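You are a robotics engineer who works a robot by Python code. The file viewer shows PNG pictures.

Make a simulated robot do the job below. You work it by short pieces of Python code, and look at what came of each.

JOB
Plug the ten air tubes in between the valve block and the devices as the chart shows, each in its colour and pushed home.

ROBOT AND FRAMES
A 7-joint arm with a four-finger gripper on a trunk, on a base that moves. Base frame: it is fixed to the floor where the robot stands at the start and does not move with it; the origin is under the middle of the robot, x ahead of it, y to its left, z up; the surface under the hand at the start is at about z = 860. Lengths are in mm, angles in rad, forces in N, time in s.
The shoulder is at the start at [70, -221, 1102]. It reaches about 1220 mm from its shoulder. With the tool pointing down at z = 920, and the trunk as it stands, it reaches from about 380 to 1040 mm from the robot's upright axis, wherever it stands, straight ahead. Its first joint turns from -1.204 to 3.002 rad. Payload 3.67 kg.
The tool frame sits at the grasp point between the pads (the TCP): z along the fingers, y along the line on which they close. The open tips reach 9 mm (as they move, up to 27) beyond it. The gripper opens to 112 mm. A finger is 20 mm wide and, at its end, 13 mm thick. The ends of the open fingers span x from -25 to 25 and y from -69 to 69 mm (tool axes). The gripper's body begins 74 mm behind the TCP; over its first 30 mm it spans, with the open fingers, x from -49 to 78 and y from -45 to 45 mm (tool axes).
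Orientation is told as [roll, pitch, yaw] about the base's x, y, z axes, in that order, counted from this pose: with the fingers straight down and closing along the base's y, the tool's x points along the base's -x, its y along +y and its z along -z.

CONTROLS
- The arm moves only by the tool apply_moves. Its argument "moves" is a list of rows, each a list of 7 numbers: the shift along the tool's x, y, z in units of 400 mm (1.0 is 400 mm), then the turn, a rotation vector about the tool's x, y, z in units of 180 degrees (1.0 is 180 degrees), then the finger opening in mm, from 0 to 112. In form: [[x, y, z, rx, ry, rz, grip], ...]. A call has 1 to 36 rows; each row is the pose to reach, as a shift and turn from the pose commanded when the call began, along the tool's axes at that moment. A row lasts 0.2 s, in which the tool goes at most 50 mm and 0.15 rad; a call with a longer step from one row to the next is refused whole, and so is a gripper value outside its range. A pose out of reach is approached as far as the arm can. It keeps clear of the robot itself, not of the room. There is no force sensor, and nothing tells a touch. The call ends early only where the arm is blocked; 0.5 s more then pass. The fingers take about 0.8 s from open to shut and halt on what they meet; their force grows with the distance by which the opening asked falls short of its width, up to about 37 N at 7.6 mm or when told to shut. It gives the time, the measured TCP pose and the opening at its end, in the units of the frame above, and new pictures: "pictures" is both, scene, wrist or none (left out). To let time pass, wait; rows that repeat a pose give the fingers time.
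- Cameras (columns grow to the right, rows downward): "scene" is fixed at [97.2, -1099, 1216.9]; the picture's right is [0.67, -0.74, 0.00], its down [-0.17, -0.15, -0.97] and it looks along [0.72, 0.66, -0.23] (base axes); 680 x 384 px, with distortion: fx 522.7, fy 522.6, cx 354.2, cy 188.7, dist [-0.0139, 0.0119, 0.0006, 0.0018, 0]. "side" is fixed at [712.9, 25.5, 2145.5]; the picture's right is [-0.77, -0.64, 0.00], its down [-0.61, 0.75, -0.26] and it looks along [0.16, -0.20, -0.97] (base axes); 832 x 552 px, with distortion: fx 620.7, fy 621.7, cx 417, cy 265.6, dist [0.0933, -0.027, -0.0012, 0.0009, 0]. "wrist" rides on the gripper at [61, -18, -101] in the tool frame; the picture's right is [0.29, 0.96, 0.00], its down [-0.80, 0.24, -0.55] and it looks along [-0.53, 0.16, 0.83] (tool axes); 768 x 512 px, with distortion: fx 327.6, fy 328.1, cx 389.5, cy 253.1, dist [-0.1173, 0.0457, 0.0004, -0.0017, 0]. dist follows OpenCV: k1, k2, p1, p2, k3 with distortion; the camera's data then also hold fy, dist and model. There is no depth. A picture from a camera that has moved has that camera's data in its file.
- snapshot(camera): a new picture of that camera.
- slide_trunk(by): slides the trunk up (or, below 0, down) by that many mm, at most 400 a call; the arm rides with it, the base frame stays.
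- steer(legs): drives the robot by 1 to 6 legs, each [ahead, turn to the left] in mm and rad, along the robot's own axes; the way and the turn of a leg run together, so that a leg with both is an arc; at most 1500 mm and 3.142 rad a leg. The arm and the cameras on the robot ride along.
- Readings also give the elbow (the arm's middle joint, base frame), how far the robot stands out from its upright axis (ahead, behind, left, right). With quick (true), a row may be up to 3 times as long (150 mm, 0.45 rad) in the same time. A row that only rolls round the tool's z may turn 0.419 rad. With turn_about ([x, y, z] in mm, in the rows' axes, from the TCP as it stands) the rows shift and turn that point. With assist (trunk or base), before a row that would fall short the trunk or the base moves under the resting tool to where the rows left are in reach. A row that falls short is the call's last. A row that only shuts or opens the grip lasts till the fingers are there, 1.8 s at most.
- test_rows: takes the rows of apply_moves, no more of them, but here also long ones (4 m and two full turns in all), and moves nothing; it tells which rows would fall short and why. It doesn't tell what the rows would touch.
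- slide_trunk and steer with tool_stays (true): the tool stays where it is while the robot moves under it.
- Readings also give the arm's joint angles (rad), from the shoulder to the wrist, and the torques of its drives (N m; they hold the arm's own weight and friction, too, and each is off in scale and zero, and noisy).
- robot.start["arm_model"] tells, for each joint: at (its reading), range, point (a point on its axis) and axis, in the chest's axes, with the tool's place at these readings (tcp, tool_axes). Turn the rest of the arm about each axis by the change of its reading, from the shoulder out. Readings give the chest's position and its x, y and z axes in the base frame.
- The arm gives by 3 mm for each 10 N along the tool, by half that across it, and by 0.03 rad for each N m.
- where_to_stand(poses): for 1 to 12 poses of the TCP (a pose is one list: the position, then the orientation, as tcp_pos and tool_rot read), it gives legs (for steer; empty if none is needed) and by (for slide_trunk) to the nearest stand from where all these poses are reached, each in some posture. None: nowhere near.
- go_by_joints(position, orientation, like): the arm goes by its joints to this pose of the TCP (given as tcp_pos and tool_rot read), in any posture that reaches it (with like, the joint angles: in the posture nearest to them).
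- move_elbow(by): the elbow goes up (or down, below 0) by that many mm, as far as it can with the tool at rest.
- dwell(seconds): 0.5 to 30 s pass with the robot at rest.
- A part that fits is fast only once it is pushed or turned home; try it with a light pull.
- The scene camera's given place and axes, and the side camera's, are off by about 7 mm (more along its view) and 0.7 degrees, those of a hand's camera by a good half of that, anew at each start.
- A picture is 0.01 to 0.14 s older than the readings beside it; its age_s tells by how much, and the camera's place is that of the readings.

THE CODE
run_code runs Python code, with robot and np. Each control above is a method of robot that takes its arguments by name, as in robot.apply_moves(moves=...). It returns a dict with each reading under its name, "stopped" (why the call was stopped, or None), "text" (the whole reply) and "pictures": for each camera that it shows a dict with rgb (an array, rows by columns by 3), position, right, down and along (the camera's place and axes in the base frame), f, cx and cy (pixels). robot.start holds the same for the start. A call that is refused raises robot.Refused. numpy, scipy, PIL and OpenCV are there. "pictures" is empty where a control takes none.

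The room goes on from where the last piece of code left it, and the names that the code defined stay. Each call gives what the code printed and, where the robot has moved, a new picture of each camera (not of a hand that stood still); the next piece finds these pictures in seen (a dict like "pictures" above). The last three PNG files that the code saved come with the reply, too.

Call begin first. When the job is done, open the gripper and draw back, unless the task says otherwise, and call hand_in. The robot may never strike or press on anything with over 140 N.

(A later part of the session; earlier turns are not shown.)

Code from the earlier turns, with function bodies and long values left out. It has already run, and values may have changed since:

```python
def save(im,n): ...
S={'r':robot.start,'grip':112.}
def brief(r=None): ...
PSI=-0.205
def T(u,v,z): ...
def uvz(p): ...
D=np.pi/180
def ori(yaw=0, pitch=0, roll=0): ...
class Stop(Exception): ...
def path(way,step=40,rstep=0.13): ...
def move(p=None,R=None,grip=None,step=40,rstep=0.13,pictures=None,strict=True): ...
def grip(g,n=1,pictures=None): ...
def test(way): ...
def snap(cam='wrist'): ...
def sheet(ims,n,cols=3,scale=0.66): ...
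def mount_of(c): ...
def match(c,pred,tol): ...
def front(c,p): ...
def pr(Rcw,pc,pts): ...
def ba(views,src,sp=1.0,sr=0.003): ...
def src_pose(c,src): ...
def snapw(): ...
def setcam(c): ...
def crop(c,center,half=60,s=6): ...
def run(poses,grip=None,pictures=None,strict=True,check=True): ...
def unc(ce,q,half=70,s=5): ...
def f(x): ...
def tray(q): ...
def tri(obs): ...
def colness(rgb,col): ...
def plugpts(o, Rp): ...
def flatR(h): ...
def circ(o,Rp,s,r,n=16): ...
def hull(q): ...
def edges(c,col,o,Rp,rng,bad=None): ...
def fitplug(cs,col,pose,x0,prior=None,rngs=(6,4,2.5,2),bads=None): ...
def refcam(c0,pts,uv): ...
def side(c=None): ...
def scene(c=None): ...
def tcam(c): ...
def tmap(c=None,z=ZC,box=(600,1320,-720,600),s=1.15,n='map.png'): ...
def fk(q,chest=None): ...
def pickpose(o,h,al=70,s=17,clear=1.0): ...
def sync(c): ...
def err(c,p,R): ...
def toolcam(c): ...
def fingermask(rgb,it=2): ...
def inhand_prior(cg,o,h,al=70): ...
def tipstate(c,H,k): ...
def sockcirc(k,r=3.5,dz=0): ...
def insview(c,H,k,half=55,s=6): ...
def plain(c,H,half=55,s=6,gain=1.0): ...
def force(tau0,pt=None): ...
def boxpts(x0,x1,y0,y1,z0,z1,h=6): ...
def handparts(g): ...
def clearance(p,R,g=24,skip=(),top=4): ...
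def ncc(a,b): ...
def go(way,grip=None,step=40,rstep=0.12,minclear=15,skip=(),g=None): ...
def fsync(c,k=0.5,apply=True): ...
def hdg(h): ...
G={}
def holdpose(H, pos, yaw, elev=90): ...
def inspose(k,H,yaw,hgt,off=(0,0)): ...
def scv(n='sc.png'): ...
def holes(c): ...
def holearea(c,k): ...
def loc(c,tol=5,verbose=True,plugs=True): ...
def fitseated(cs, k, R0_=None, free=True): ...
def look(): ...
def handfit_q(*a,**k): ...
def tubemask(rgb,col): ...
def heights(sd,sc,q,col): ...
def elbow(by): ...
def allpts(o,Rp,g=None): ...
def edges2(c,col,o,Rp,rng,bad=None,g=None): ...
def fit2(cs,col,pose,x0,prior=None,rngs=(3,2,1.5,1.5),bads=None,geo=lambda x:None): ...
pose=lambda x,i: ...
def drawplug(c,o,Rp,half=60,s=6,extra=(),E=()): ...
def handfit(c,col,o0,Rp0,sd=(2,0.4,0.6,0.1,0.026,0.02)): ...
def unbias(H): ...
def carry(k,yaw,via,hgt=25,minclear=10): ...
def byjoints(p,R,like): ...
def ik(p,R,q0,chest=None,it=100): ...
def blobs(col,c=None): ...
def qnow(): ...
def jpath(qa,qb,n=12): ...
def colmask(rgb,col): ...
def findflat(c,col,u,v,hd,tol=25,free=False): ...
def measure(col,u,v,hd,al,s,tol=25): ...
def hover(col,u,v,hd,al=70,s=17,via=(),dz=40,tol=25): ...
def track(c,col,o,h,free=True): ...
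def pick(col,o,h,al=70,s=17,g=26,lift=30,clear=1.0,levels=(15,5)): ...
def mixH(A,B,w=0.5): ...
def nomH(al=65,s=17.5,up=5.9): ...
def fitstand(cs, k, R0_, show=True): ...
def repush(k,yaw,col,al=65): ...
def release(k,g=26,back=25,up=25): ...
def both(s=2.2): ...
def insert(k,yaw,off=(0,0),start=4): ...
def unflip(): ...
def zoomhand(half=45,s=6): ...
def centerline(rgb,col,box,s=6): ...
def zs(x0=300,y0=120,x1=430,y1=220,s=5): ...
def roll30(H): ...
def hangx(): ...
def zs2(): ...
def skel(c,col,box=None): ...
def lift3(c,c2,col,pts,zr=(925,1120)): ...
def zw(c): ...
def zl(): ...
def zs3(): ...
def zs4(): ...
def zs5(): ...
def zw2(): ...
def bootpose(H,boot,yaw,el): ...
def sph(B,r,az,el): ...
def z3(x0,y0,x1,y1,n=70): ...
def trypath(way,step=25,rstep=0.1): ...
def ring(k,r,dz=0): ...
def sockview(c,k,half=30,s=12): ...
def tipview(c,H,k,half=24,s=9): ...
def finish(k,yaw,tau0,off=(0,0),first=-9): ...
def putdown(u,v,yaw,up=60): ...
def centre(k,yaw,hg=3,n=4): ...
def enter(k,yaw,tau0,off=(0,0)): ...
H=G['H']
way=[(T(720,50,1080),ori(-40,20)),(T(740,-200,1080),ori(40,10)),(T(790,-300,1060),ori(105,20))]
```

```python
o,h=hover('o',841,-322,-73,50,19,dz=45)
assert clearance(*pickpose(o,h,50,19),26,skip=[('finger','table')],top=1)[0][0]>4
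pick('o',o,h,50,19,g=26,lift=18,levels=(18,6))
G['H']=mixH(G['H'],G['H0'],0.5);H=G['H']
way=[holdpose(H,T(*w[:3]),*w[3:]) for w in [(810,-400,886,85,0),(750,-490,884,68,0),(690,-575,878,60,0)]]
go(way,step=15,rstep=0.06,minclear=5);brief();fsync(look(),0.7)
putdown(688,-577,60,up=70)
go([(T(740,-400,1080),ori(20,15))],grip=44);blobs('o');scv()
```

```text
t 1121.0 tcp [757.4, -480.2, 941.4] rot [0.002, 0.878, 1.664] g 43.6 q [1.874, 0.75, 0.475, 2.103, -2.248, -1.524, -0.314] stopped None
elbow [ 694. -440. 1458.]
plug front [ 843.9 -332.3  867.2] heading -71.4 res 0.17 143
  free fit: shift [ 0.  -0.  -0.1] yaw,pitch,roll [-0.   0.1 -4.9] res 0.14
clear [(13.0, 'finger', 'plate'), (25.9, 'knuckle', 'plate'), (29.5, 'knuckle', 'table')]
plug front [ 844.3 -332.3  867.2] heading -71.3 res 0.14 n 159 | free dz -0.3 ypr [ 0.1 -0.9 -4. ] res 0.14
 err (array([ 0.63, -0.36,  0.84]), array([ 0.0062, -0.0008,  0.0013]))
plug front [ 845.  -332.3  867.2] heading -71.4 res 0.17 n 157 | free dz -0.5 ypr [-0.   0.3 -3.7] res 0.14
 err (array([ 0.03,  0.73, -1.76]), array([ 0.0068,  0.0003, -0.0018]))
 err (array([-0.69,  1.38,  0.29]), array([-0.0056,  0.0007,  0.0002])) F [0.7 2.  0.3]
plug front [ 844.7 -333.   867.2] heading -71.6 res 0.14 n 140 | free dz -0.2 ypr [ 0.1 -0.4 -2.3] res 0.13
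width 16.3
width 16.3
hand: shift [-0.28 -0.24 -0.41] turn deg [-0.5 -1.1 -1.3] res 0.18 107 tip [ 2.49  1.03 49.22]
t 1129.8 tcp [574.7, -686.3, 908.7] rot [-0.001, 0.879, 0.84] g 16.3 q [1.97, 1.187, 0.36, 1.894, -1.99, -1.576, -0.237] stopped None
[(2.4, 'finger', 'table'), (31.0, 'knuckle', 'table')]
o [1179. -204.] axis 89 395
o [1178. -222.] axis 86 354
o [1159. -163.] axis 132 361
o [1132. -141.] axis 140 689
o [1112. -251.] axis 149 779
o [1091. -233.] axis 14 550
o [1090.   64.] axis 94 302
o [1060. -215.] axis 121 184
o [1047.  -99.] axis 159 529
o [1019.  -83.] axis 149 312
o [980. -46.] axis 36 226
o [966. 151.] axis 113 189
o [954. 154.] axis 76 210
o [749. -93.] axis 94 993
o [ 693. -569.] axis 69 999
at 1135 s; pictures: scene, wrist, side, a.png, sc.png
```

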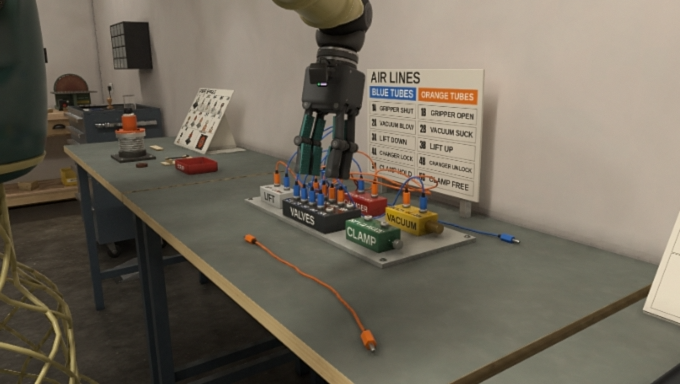

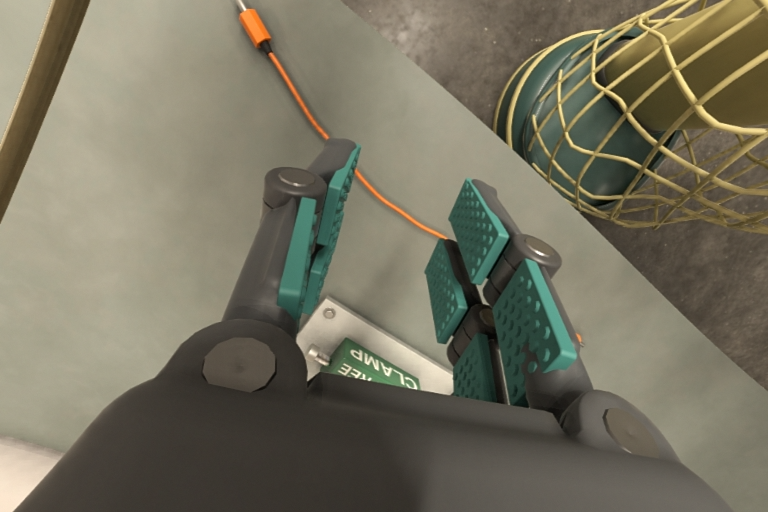

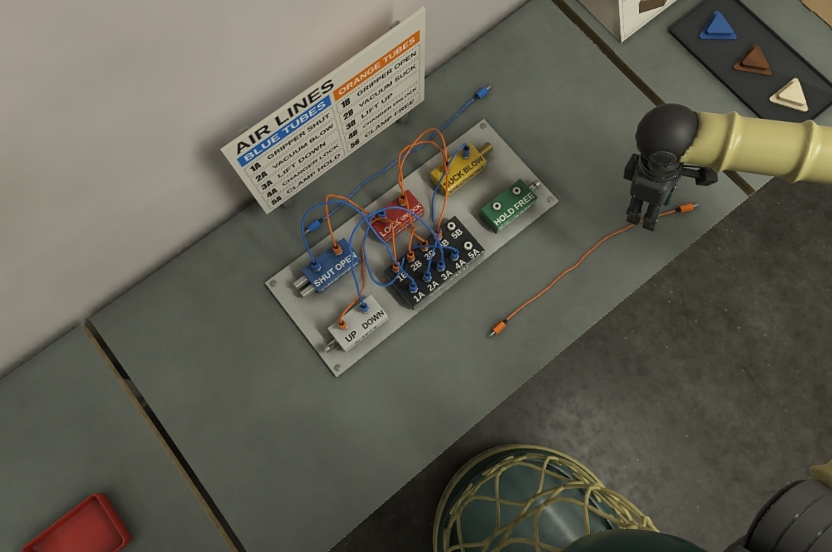

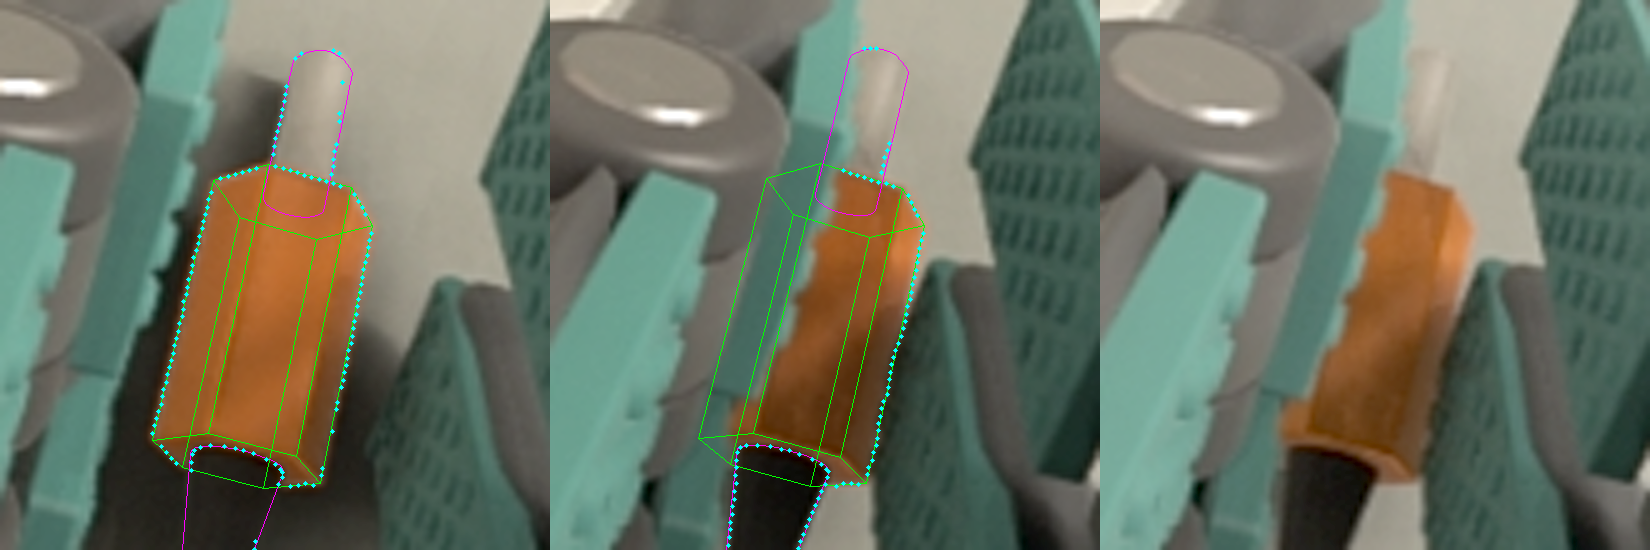

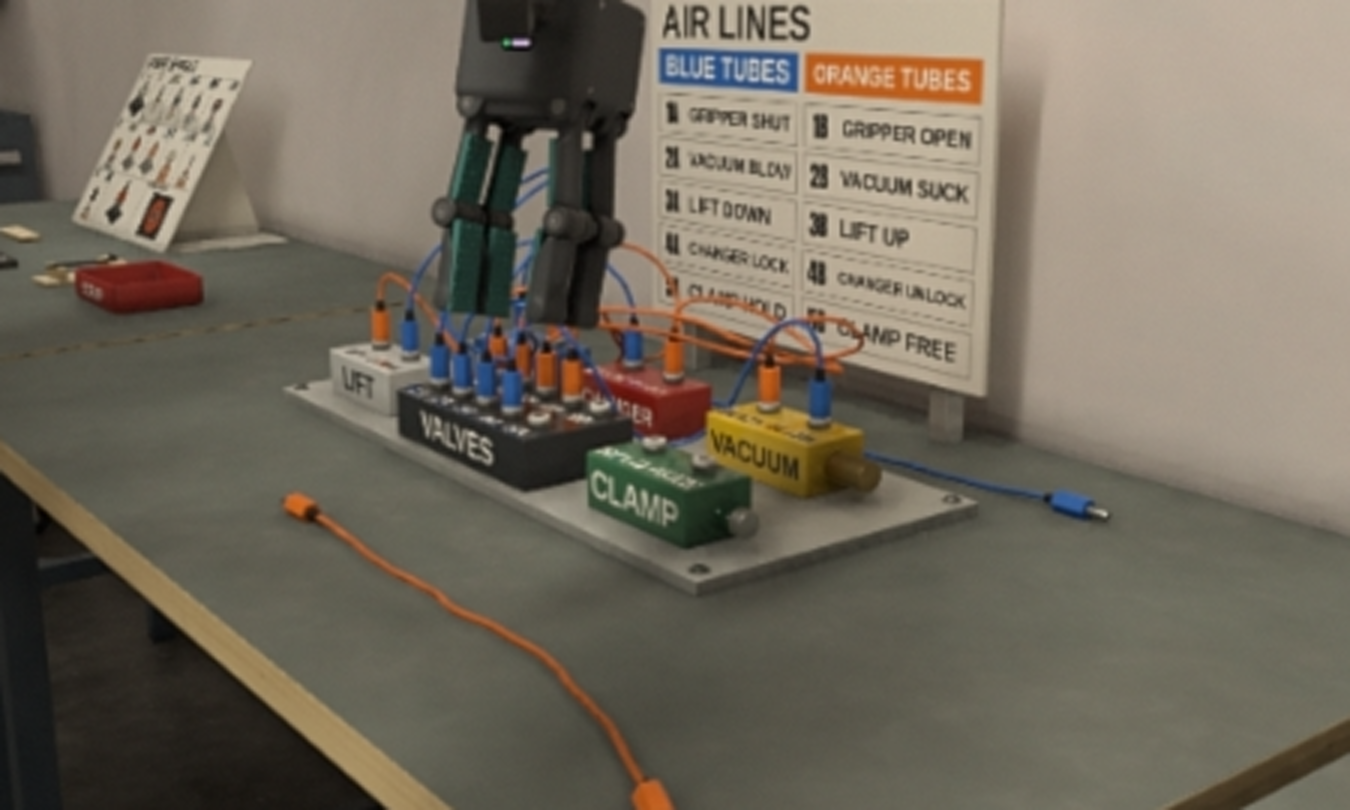

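```python
o,h=hover('o',749,-93,94,68,17.5,via=[(T(750,-220,1060),ori(-60,35))],dz=45)
pick('o',o,h,68,17.5,g=26,lift=20,levels=(18,6))
G['H']=mixH(G['H'],G['H0'],0.5);H=G['H']
for yaw in(5,8,12): print(yaw,clearance(*inspose('5B',H,yaw,-16),16,skip=['5B'],top=4))
way=[holdpose(H,T(*w[:3]),*w[3:]) for w in [(790,-110,905,-92,20),(860,-160,945,-85,58),(925,-180,958,-50,82)]]
print(trypath(way+[inspose('5B',H,8,14)]));go(way,step=15,rstep=0.08,minclear=8);brief();print('elbow',uvz(S['r']['elbow']).round())
save(both(),'x.png')
```

```text
t 1140.1 tcp [708.8, -261.2, 940.6] rot [0.008, 1.188, -1.693] g 43.6 q [1.644, 1.225, 0.738, 2.014, -0.122, -0.688, 0.939] stopped None
elbow [ 521. -583. 1337.]
plug front [749.6 -77.6 867.2] heading 92.5 res 0.09 118
  free fit: shift [ 0.   0.  -0.3] yaw,pitch,roll [-0.1  0.8 -1.2] res 0.08
clear [(17.1, 'knuckle', 'table'), (20.1, 'body', 'table'), (52.2, 'flange', 'table')]
plug front [749.4 -77.8 867.2] heading 92.5 res 0.14 n 118 | free dz 0.3 ypr [-0.1  0.3 -2. ] res 0.08
 err (array([-1.48,  1.47,  0.2 ]), array([ 0.0036, -0.0018,  0.0016]))
plug front [748.9 -78.1 867.2] heading 92.7 res 0.13 n 134 | free dz 0.3 ypr [-0.  -0.2 -2. ] res 0.11
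 err (array([-0.24, -1.45,  0.56]), array([ 0.002 , -0.0027,  0.0011]))
 err (array([-0.6 , -1.15,  1.21]), array([-0.0024,  0.0036, -0.0025])) F [0.4 1.9 0.2]
plug front [749.  -77.8 867.2] heading 92.7 res 0.15 n 120 | free dz 0.3 ypr [ 0.  -0.2 -2.4] res 0.10
width 16.1
width 16.1
hand: shift [ 0.71 -0.27 -0.02] turn deg [-2.7 -0.2  1.7] res 0.19 92 tip [-7.02 -0.77 56.76]
5 [(3.7, 'finger', '5A'), (4.9, 'knuckle', '4A'), (6.7, 'finger', '4B'), (8.3, 'finger', 'valve')]
8 [(2.9, 'finger', '5A'), (5.5, 'knuckle', '4A'), (6.6, 'finger', '4B'), (8.3, 'finger', 'valve')]
12 [(1.8, 'finger', '5A'), (6.5, 'finger', '4B'), (7.6, 'knuckle', '4A'), (8.3, 'finger', 'valve')]
every row is in reach
t 1149.9 tcp [856.4, -344.8, 995.7] rot [-0.003, -0.254, -1.081] g 16.1 q [2.288, -0.087, -0.105, 2.053, -0.651, -0.101, 1.536] stopped None
elbow [ 725.  -59. 1661.]
at 1150 s; pictures: scene, wrist, side, a.png, x.png
```

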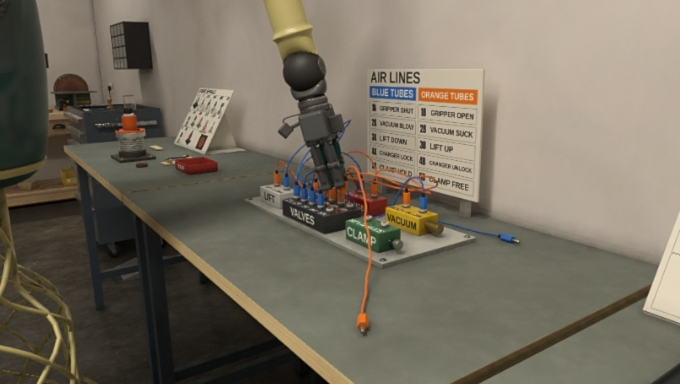

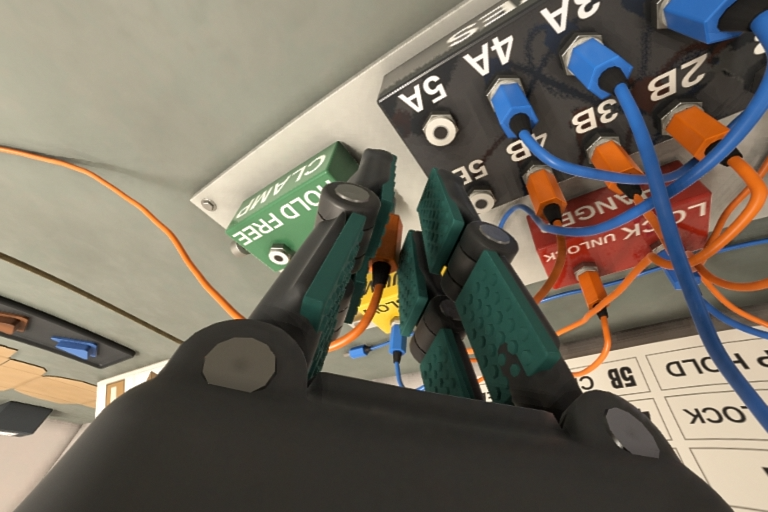

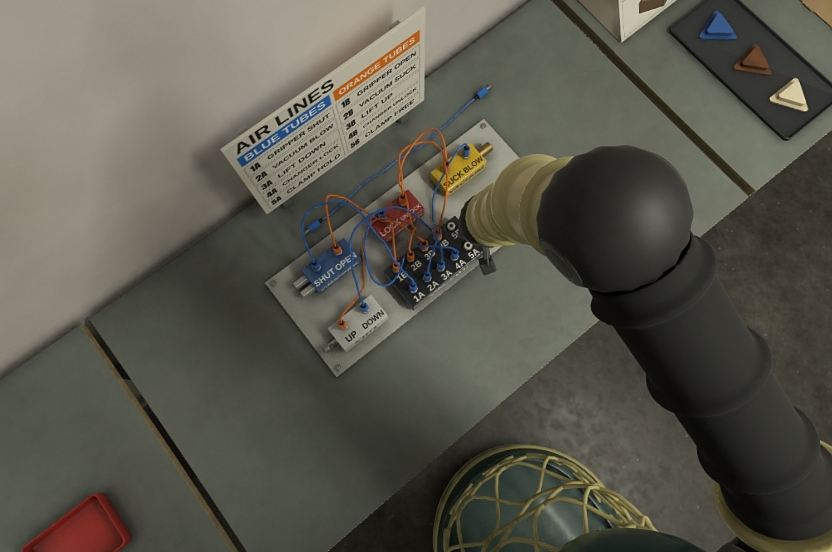

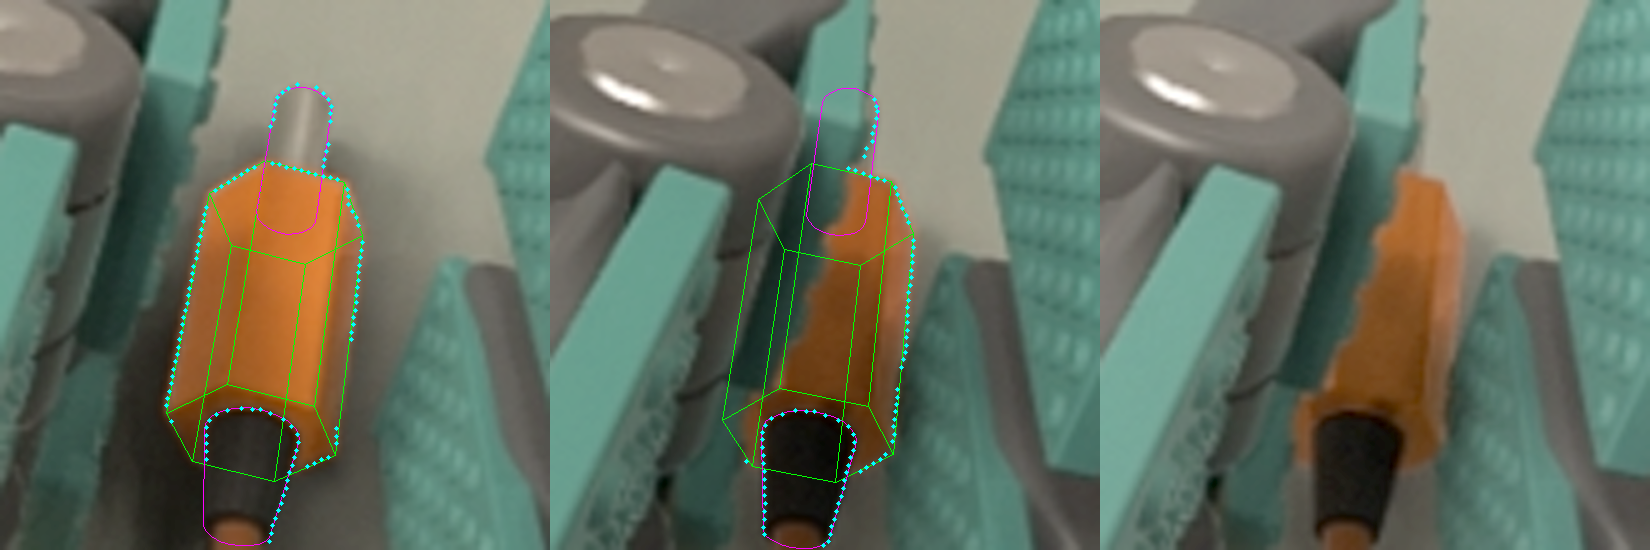

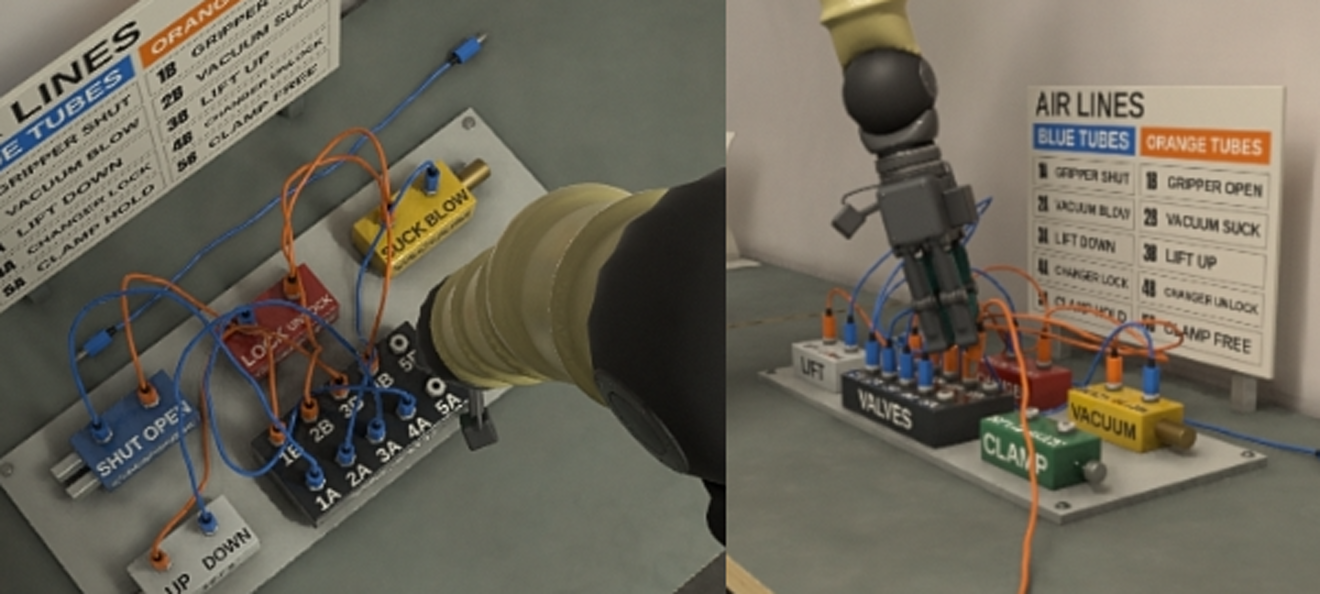

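```python
elbow(-140);fsync(look(),0.7)
c=carry('5B',5,[(945,-168,955,-15,90),(960,-152,952,5,90)],hgt=14,minclear=3)
save(both(),'x.png')
```

```text
t 1153.3 tcp [856.4, -344.8, 996.0] rot [-0.001, -0.254, -1.079] g 16.1 q [2.084, 0.73, 0.588, 2.054, -1.756, -0.984, 2.154] stopped None
elbow [ 679. -429. 1521.]
final clear [(3.7, 'finger', '5A'), (4.9, 'knuckle', '4A'), (6.7, 'finger', '4B')]
t 1156.2 tcp [890.5, -335.8, 982.6] rot [0.014, -0.388, -0.119] g 16.1 q [2.122, 0.731, 0.459, 2.075, -2.07, -0.618, 1.443] stopped None
elbow [ 665. -438. 1533.]
(array([ 0.45973412,  0.6852071 , 13.73512316]), array([-0.04, -0.14])) 12
hand: shift [ 0.99 -0.32 -0.18] turn deg [-0.8 -0.5  1.2] res 0.17 83 tip [-6.9  -0.39 57.02]
was [-7.12 -0.41 56.29]
at 1156 s; pictures: scene, wrist, side, sc.png, b.png, x.png
```

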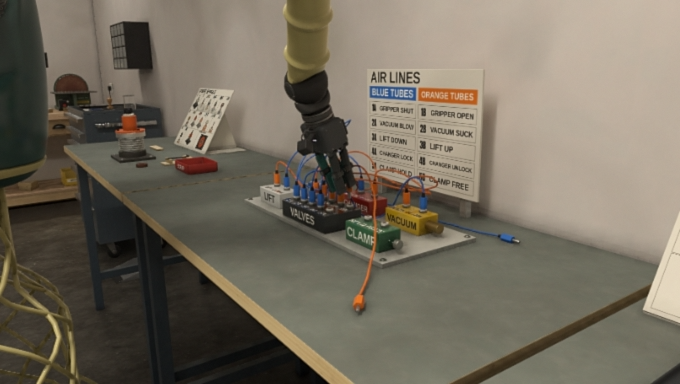

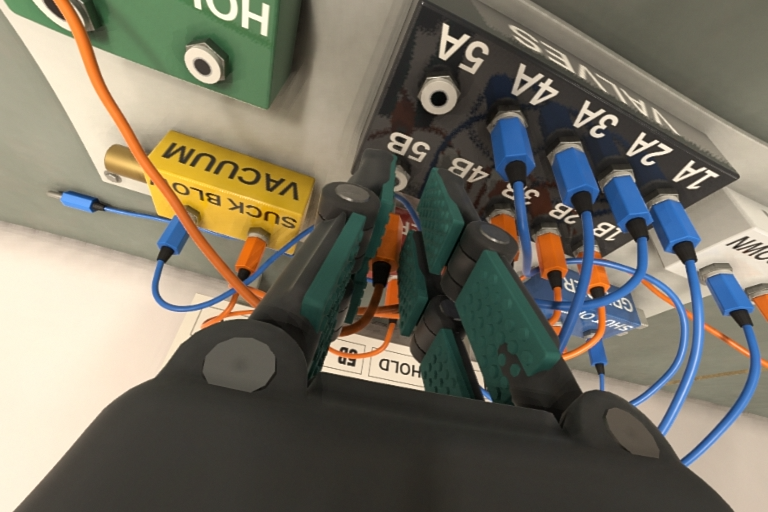

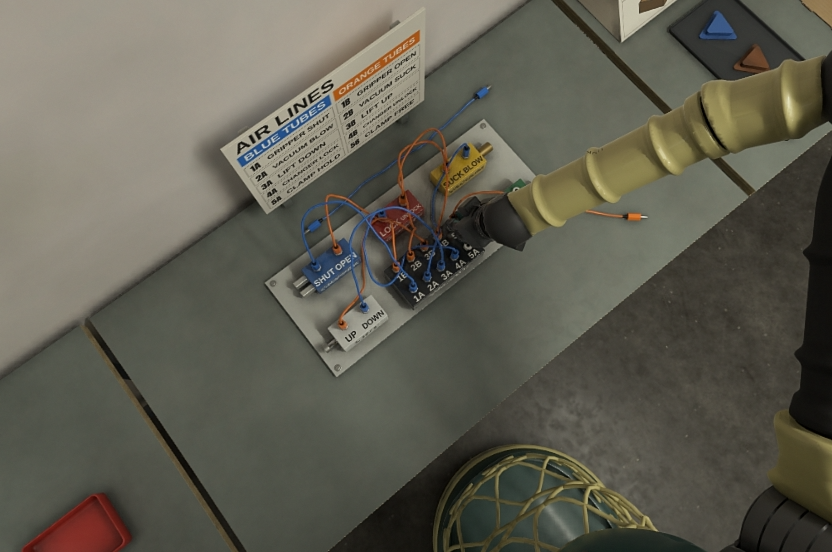

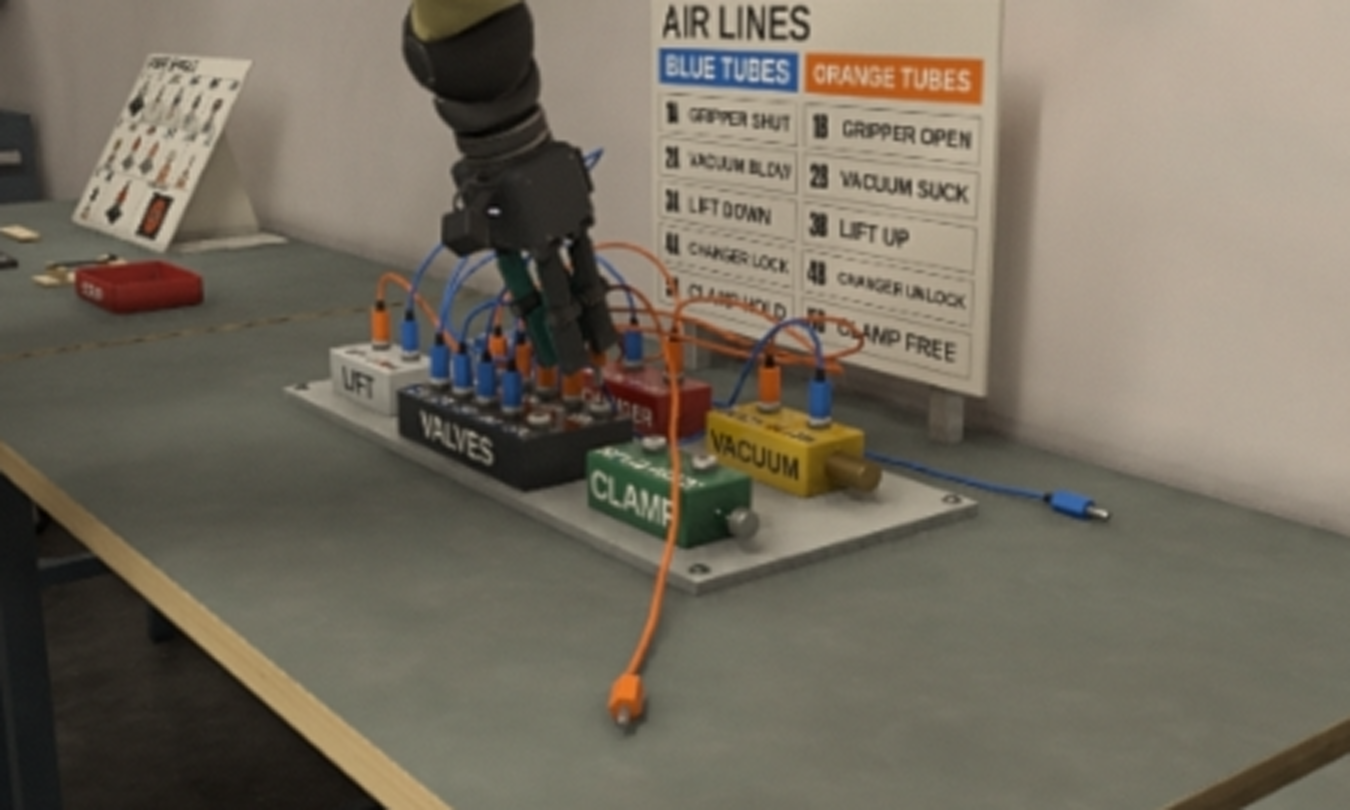

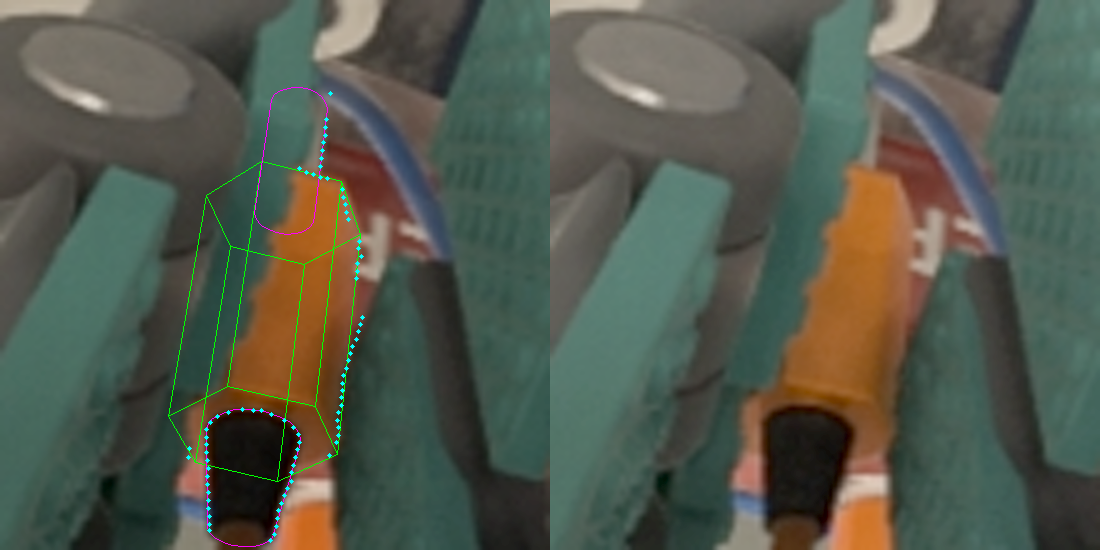

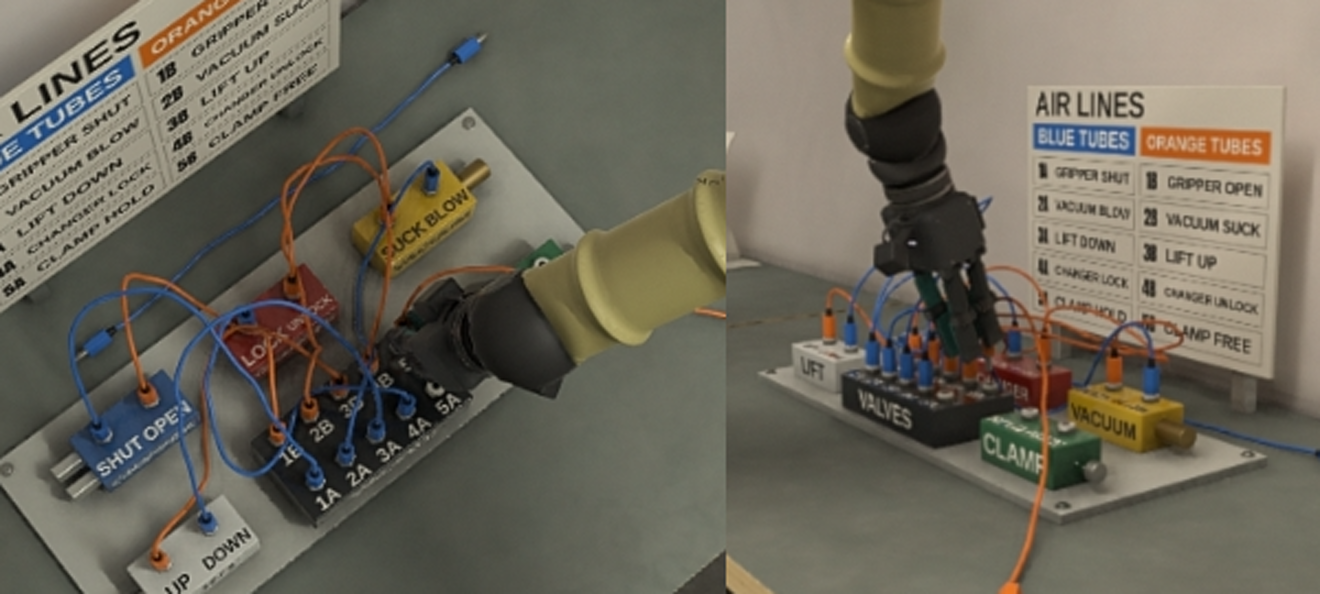

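```python
G['H']=mixH(G['H'],G['H3'],0.3)
tau0=centre('5B',5,hg=3.5)
ok=enter('5B',5,tau0) and finish('5B',5,tau0)
if ok:
    c=release('5B',21,18,30);sheet([G['seat']],'b.png',1,1)
```

```text
['5A', 'HOLD'] ['1B', '3B', '4A', 'UNLOCK', '2B', 'SUCK', '2A', 'BLOW', '1A', '3A']
[0.01 0.12 3.32] [0.1  0.24] ['5A', 'HOLD'] ['1B', '3B', '4A', 'UNLOCK', '2B', 'SUCK', '2A', 'BLOW', '1A', '3A']
[-0.2  -0.61  2.79] [-0.21 -0.12] ['5A', 'HOLD'] ['1B', '3B', '4A', 'UNLOCK', '2B', 'SUCK', '2A', 'BLOW', '1A', '3A']
[-0.42  0.09  3.86] [0.11 0.24] ['5A', 'HOLD'] ['1B', '3B', '4A', 'UNLOCK', '2B', 'SUCK', '2A', 'BLOW', '1A', '3A']
0 [ 0.54  0.03 -1.05] 12 [ 1.5  1.5 -1. ]
-2.5 [ 0.66  0.88 -1.81] 12 [1.4 1.1 0.2]
-5 [ 1.37  0.41 -4.04] 12 [2.5 1.  1.4]
-9 tip [ 1.37  0.4  -7.58] refit [ 1.52  0.69 -8.12] F [3.7 1.7 2.4] w 16.1 n 12
-24 tip [  1.41   0.36 -16.74] refit [  1.56   0.3  -17.4 ] F [ 5.2 -0.9 14.6] w 16.1 n 12
-13.5 tip [  1.05   0.29 -16.79] refit [  1.33   0.28 -17.5 ] F [ 5.6  2.  -5.5] w 16.1 n 12
-23 tip [  1.06   0.28 -16.77] refit [  1.61   0.41 -17.47] F [4.4 2.  9.9] w 16.1 n 12
5B HOME
5B offset [ 0.12 -0.08 -0.08] roll 25.3 tilt [-0.5 -1.3] res 0.2 70
at 1168 s; pictures: scene, wrist, side, c.png, a.png, b.png
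```

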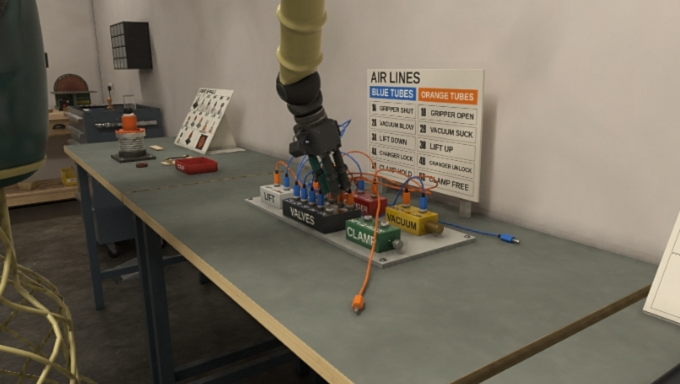

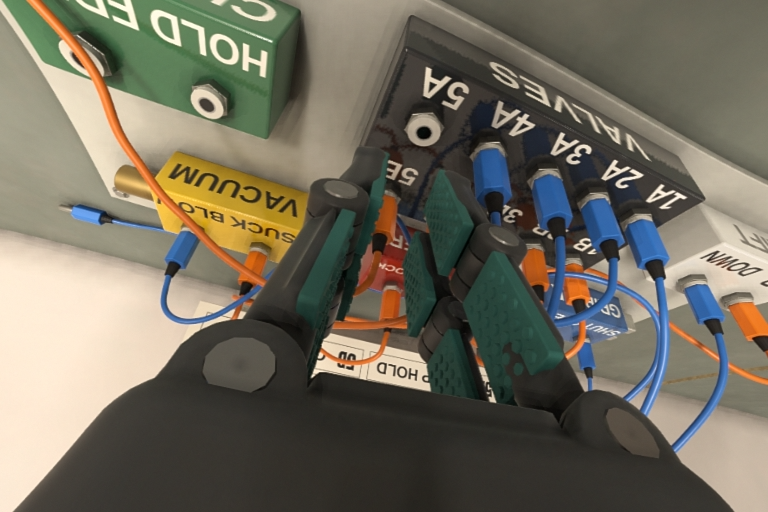

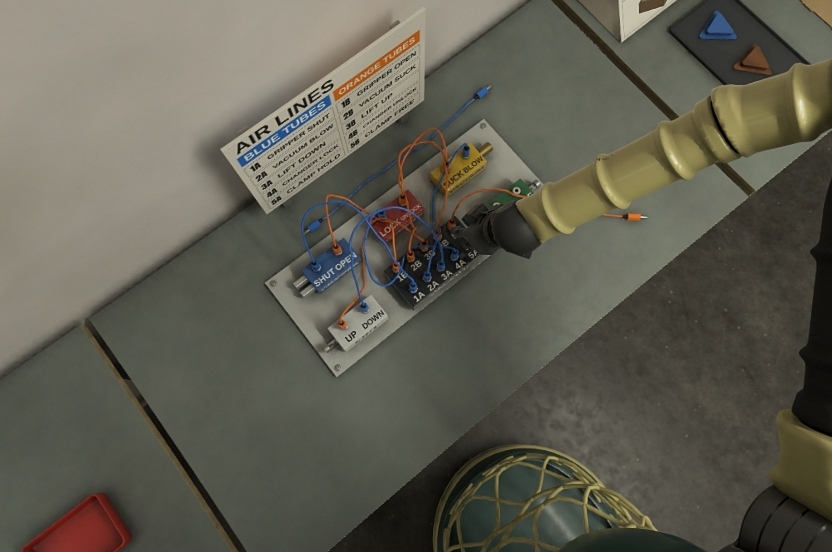

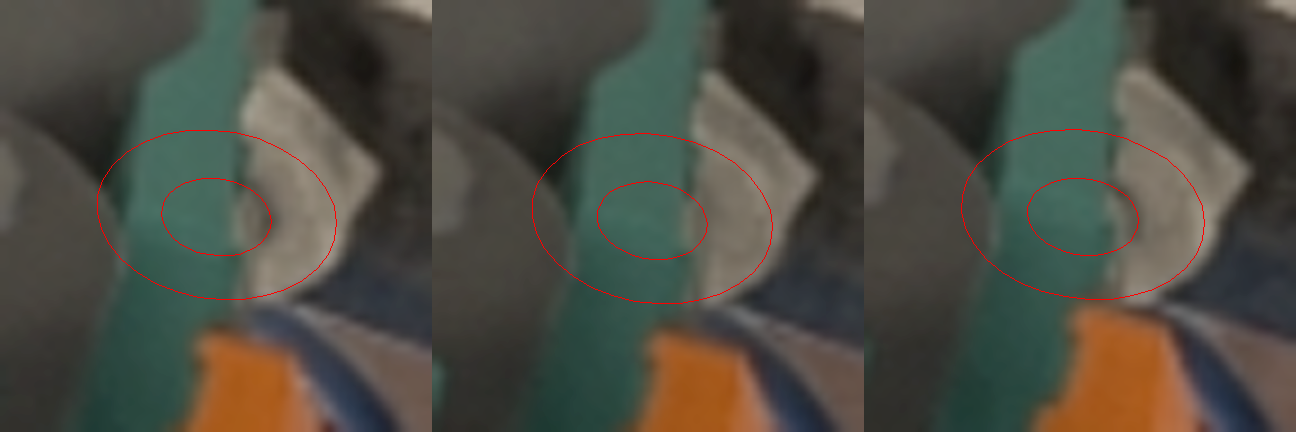

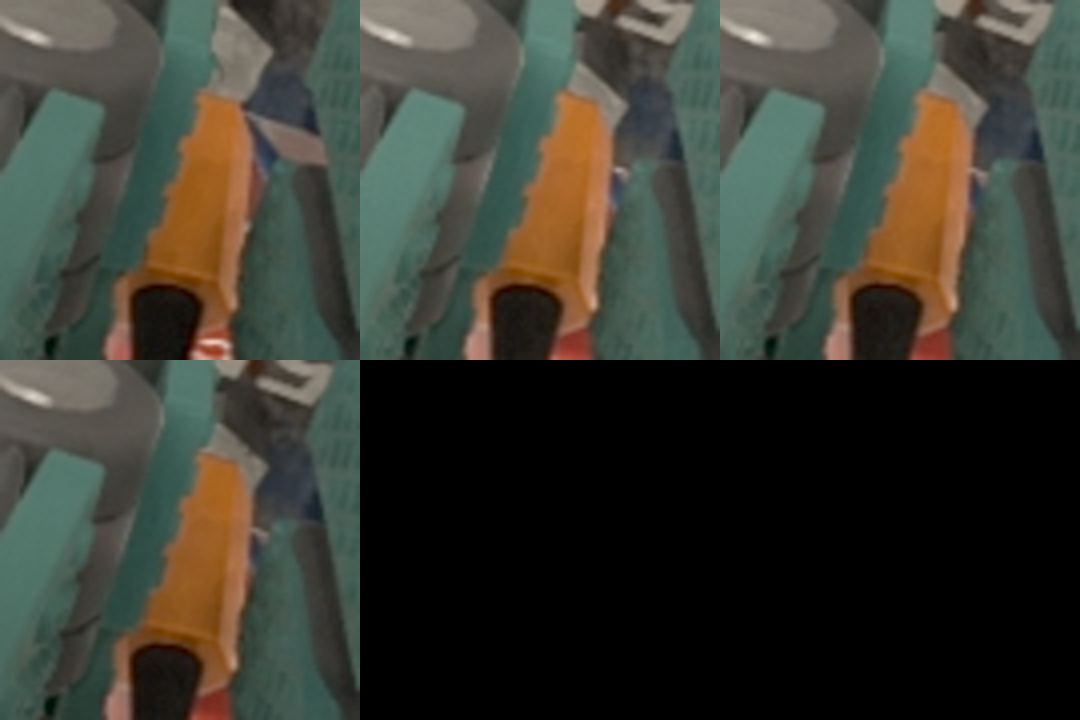

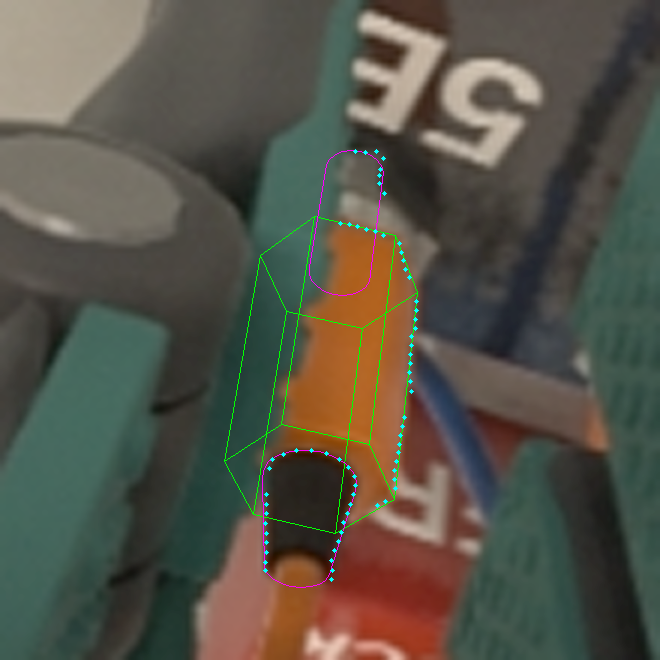

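```python
move(S['p']+T(-25,-8,25),step=12);move(S['p']+T(-60,-5,30),step=20)
go([(T(760,-330,1090),ori(30,10))],grip=44);blobs('o');save(both(),'x.png')
```

```text
o [1178. -204.] axis 87 299
o [1178. -222.] axis 90 241
o [1159. -163.] axis 137 351
o [1131. -140.] axis 143 810
o [1114. -252.] axis 152 454
o [1090. -233.] axis 12 512
o [1090.   64.] axis 93 301
o [1059. -213.] axis 132 353
o [1047.  -99.] axis 155 525
o [1019.  -83.] axis 151 315
o [ 979. -160.] axis 69 342
o [979. -47.] axis 89 241
o [966. 151.] axis 113 189
o [954. 154.] axis 90 177
o [ 743. -475.] axis 112 404
at 1173 s; pictures: scene, wrist, side, x.png
```

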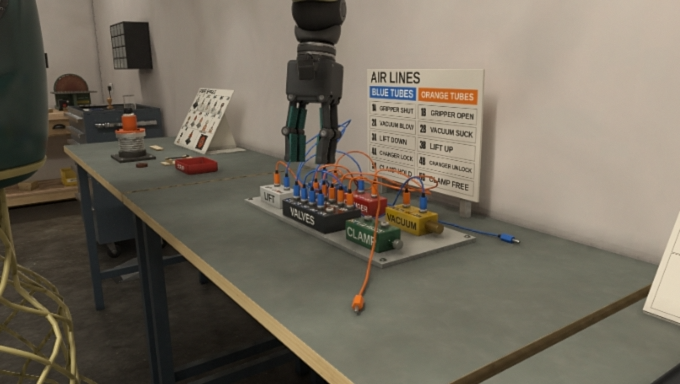

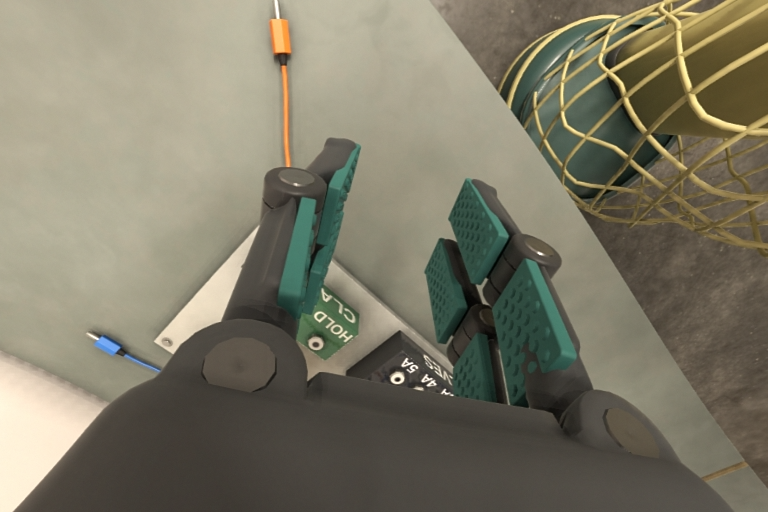

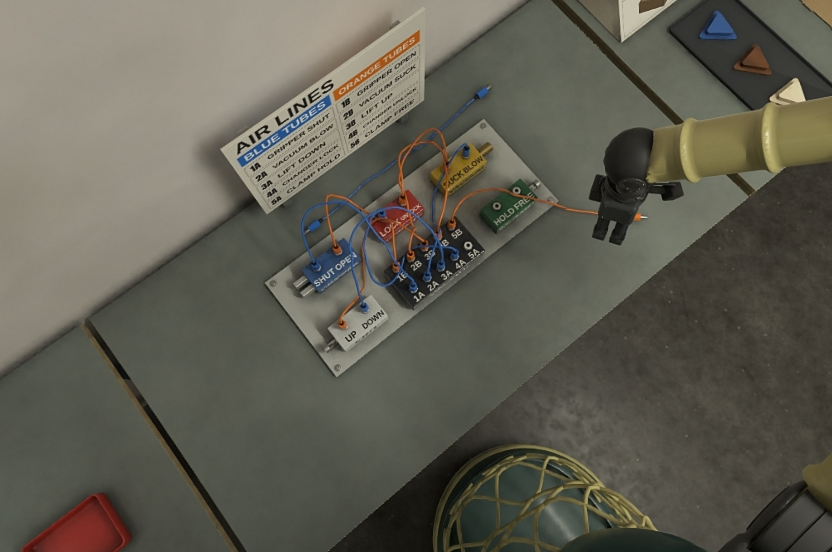

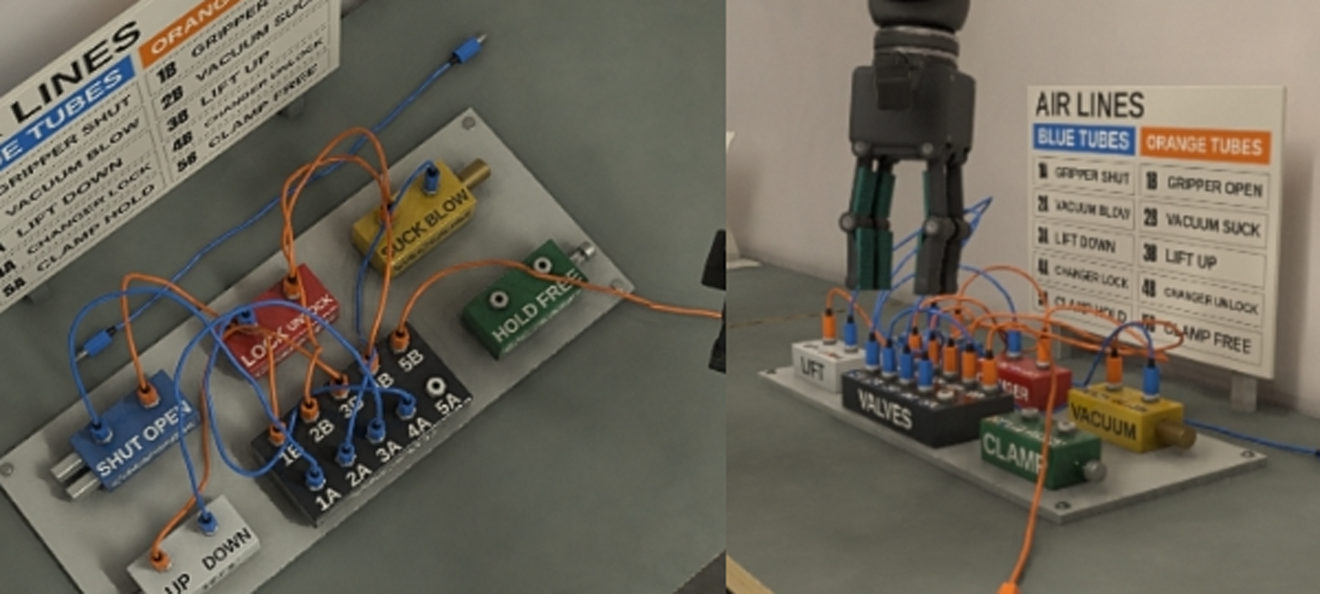

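```python
c=look();o,h=findflat(c,'o',750,-470,-133,30,True)
for al,s in((65,18),(62,19),(60,19.5)):
    print(al,clearance(*pickpose(o,h,al,s),26,skip=[('finger','table')],top=3),clearance(*inspose('FREE',nomH(al,s),10,-16),16,skip=['FREE'],top=1))
m=uvz(o-13*flatR(h)[:,0]);hd=(h-PSI)/D
o,h=hover('o',m[0],m[1],hd,62,19,dz=50)
```

```text
plug front [ 739.4 -478.9  867.2] heading -131.9 res 0.11 92
  free fit: shift [ 0.  -0.4 -1.1] yaw,pitch,roll [-0.2 -0.8 -0.3] res 0.1
65 [(19.3, 'knuckle', 'table'), (25.9, 'body', 'table'), (30.9, 'wrist', 'clamp')] [(4.9, 'finger', 'clamp')]
62 [(21.5, 'knuckle', 'table'), (31.7, 'body', 'table'), (42.3, 'wrist', 'clamp')] [(3.6, 'finger', 'clamp')]
60 [(22.9, 'knuckle', 'table'), (35.5, 'body', 'table'), (46.6, 'body', 'plate')] [(2.5, 'finger', 'clamp')]
t 1175.0 tcp [650.5, -602.6, 944.5] rot [0.003, 1.088, 0.634] g 43.5 q [1.99, 0.534, 0.047, 1.778, -1.297, -1.375, -0.094] stopped None
elbow [ 736. -363. 1500.]
plug front [ 738.4 -479.3  867.2] heading -131.9 res 0.13 123
  free fit: shift [0.4 0.4 0.3] yaw,pitch,roll [-0.4  4.3  2.7] res 0.15
clear [(21.5, 'knuckle', 'table'), (31.7, 'body', 'table'), (42.4, 'wrist', 'clamp')]
at 1175 s; pictures: scene, wrist, side, a.png
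```

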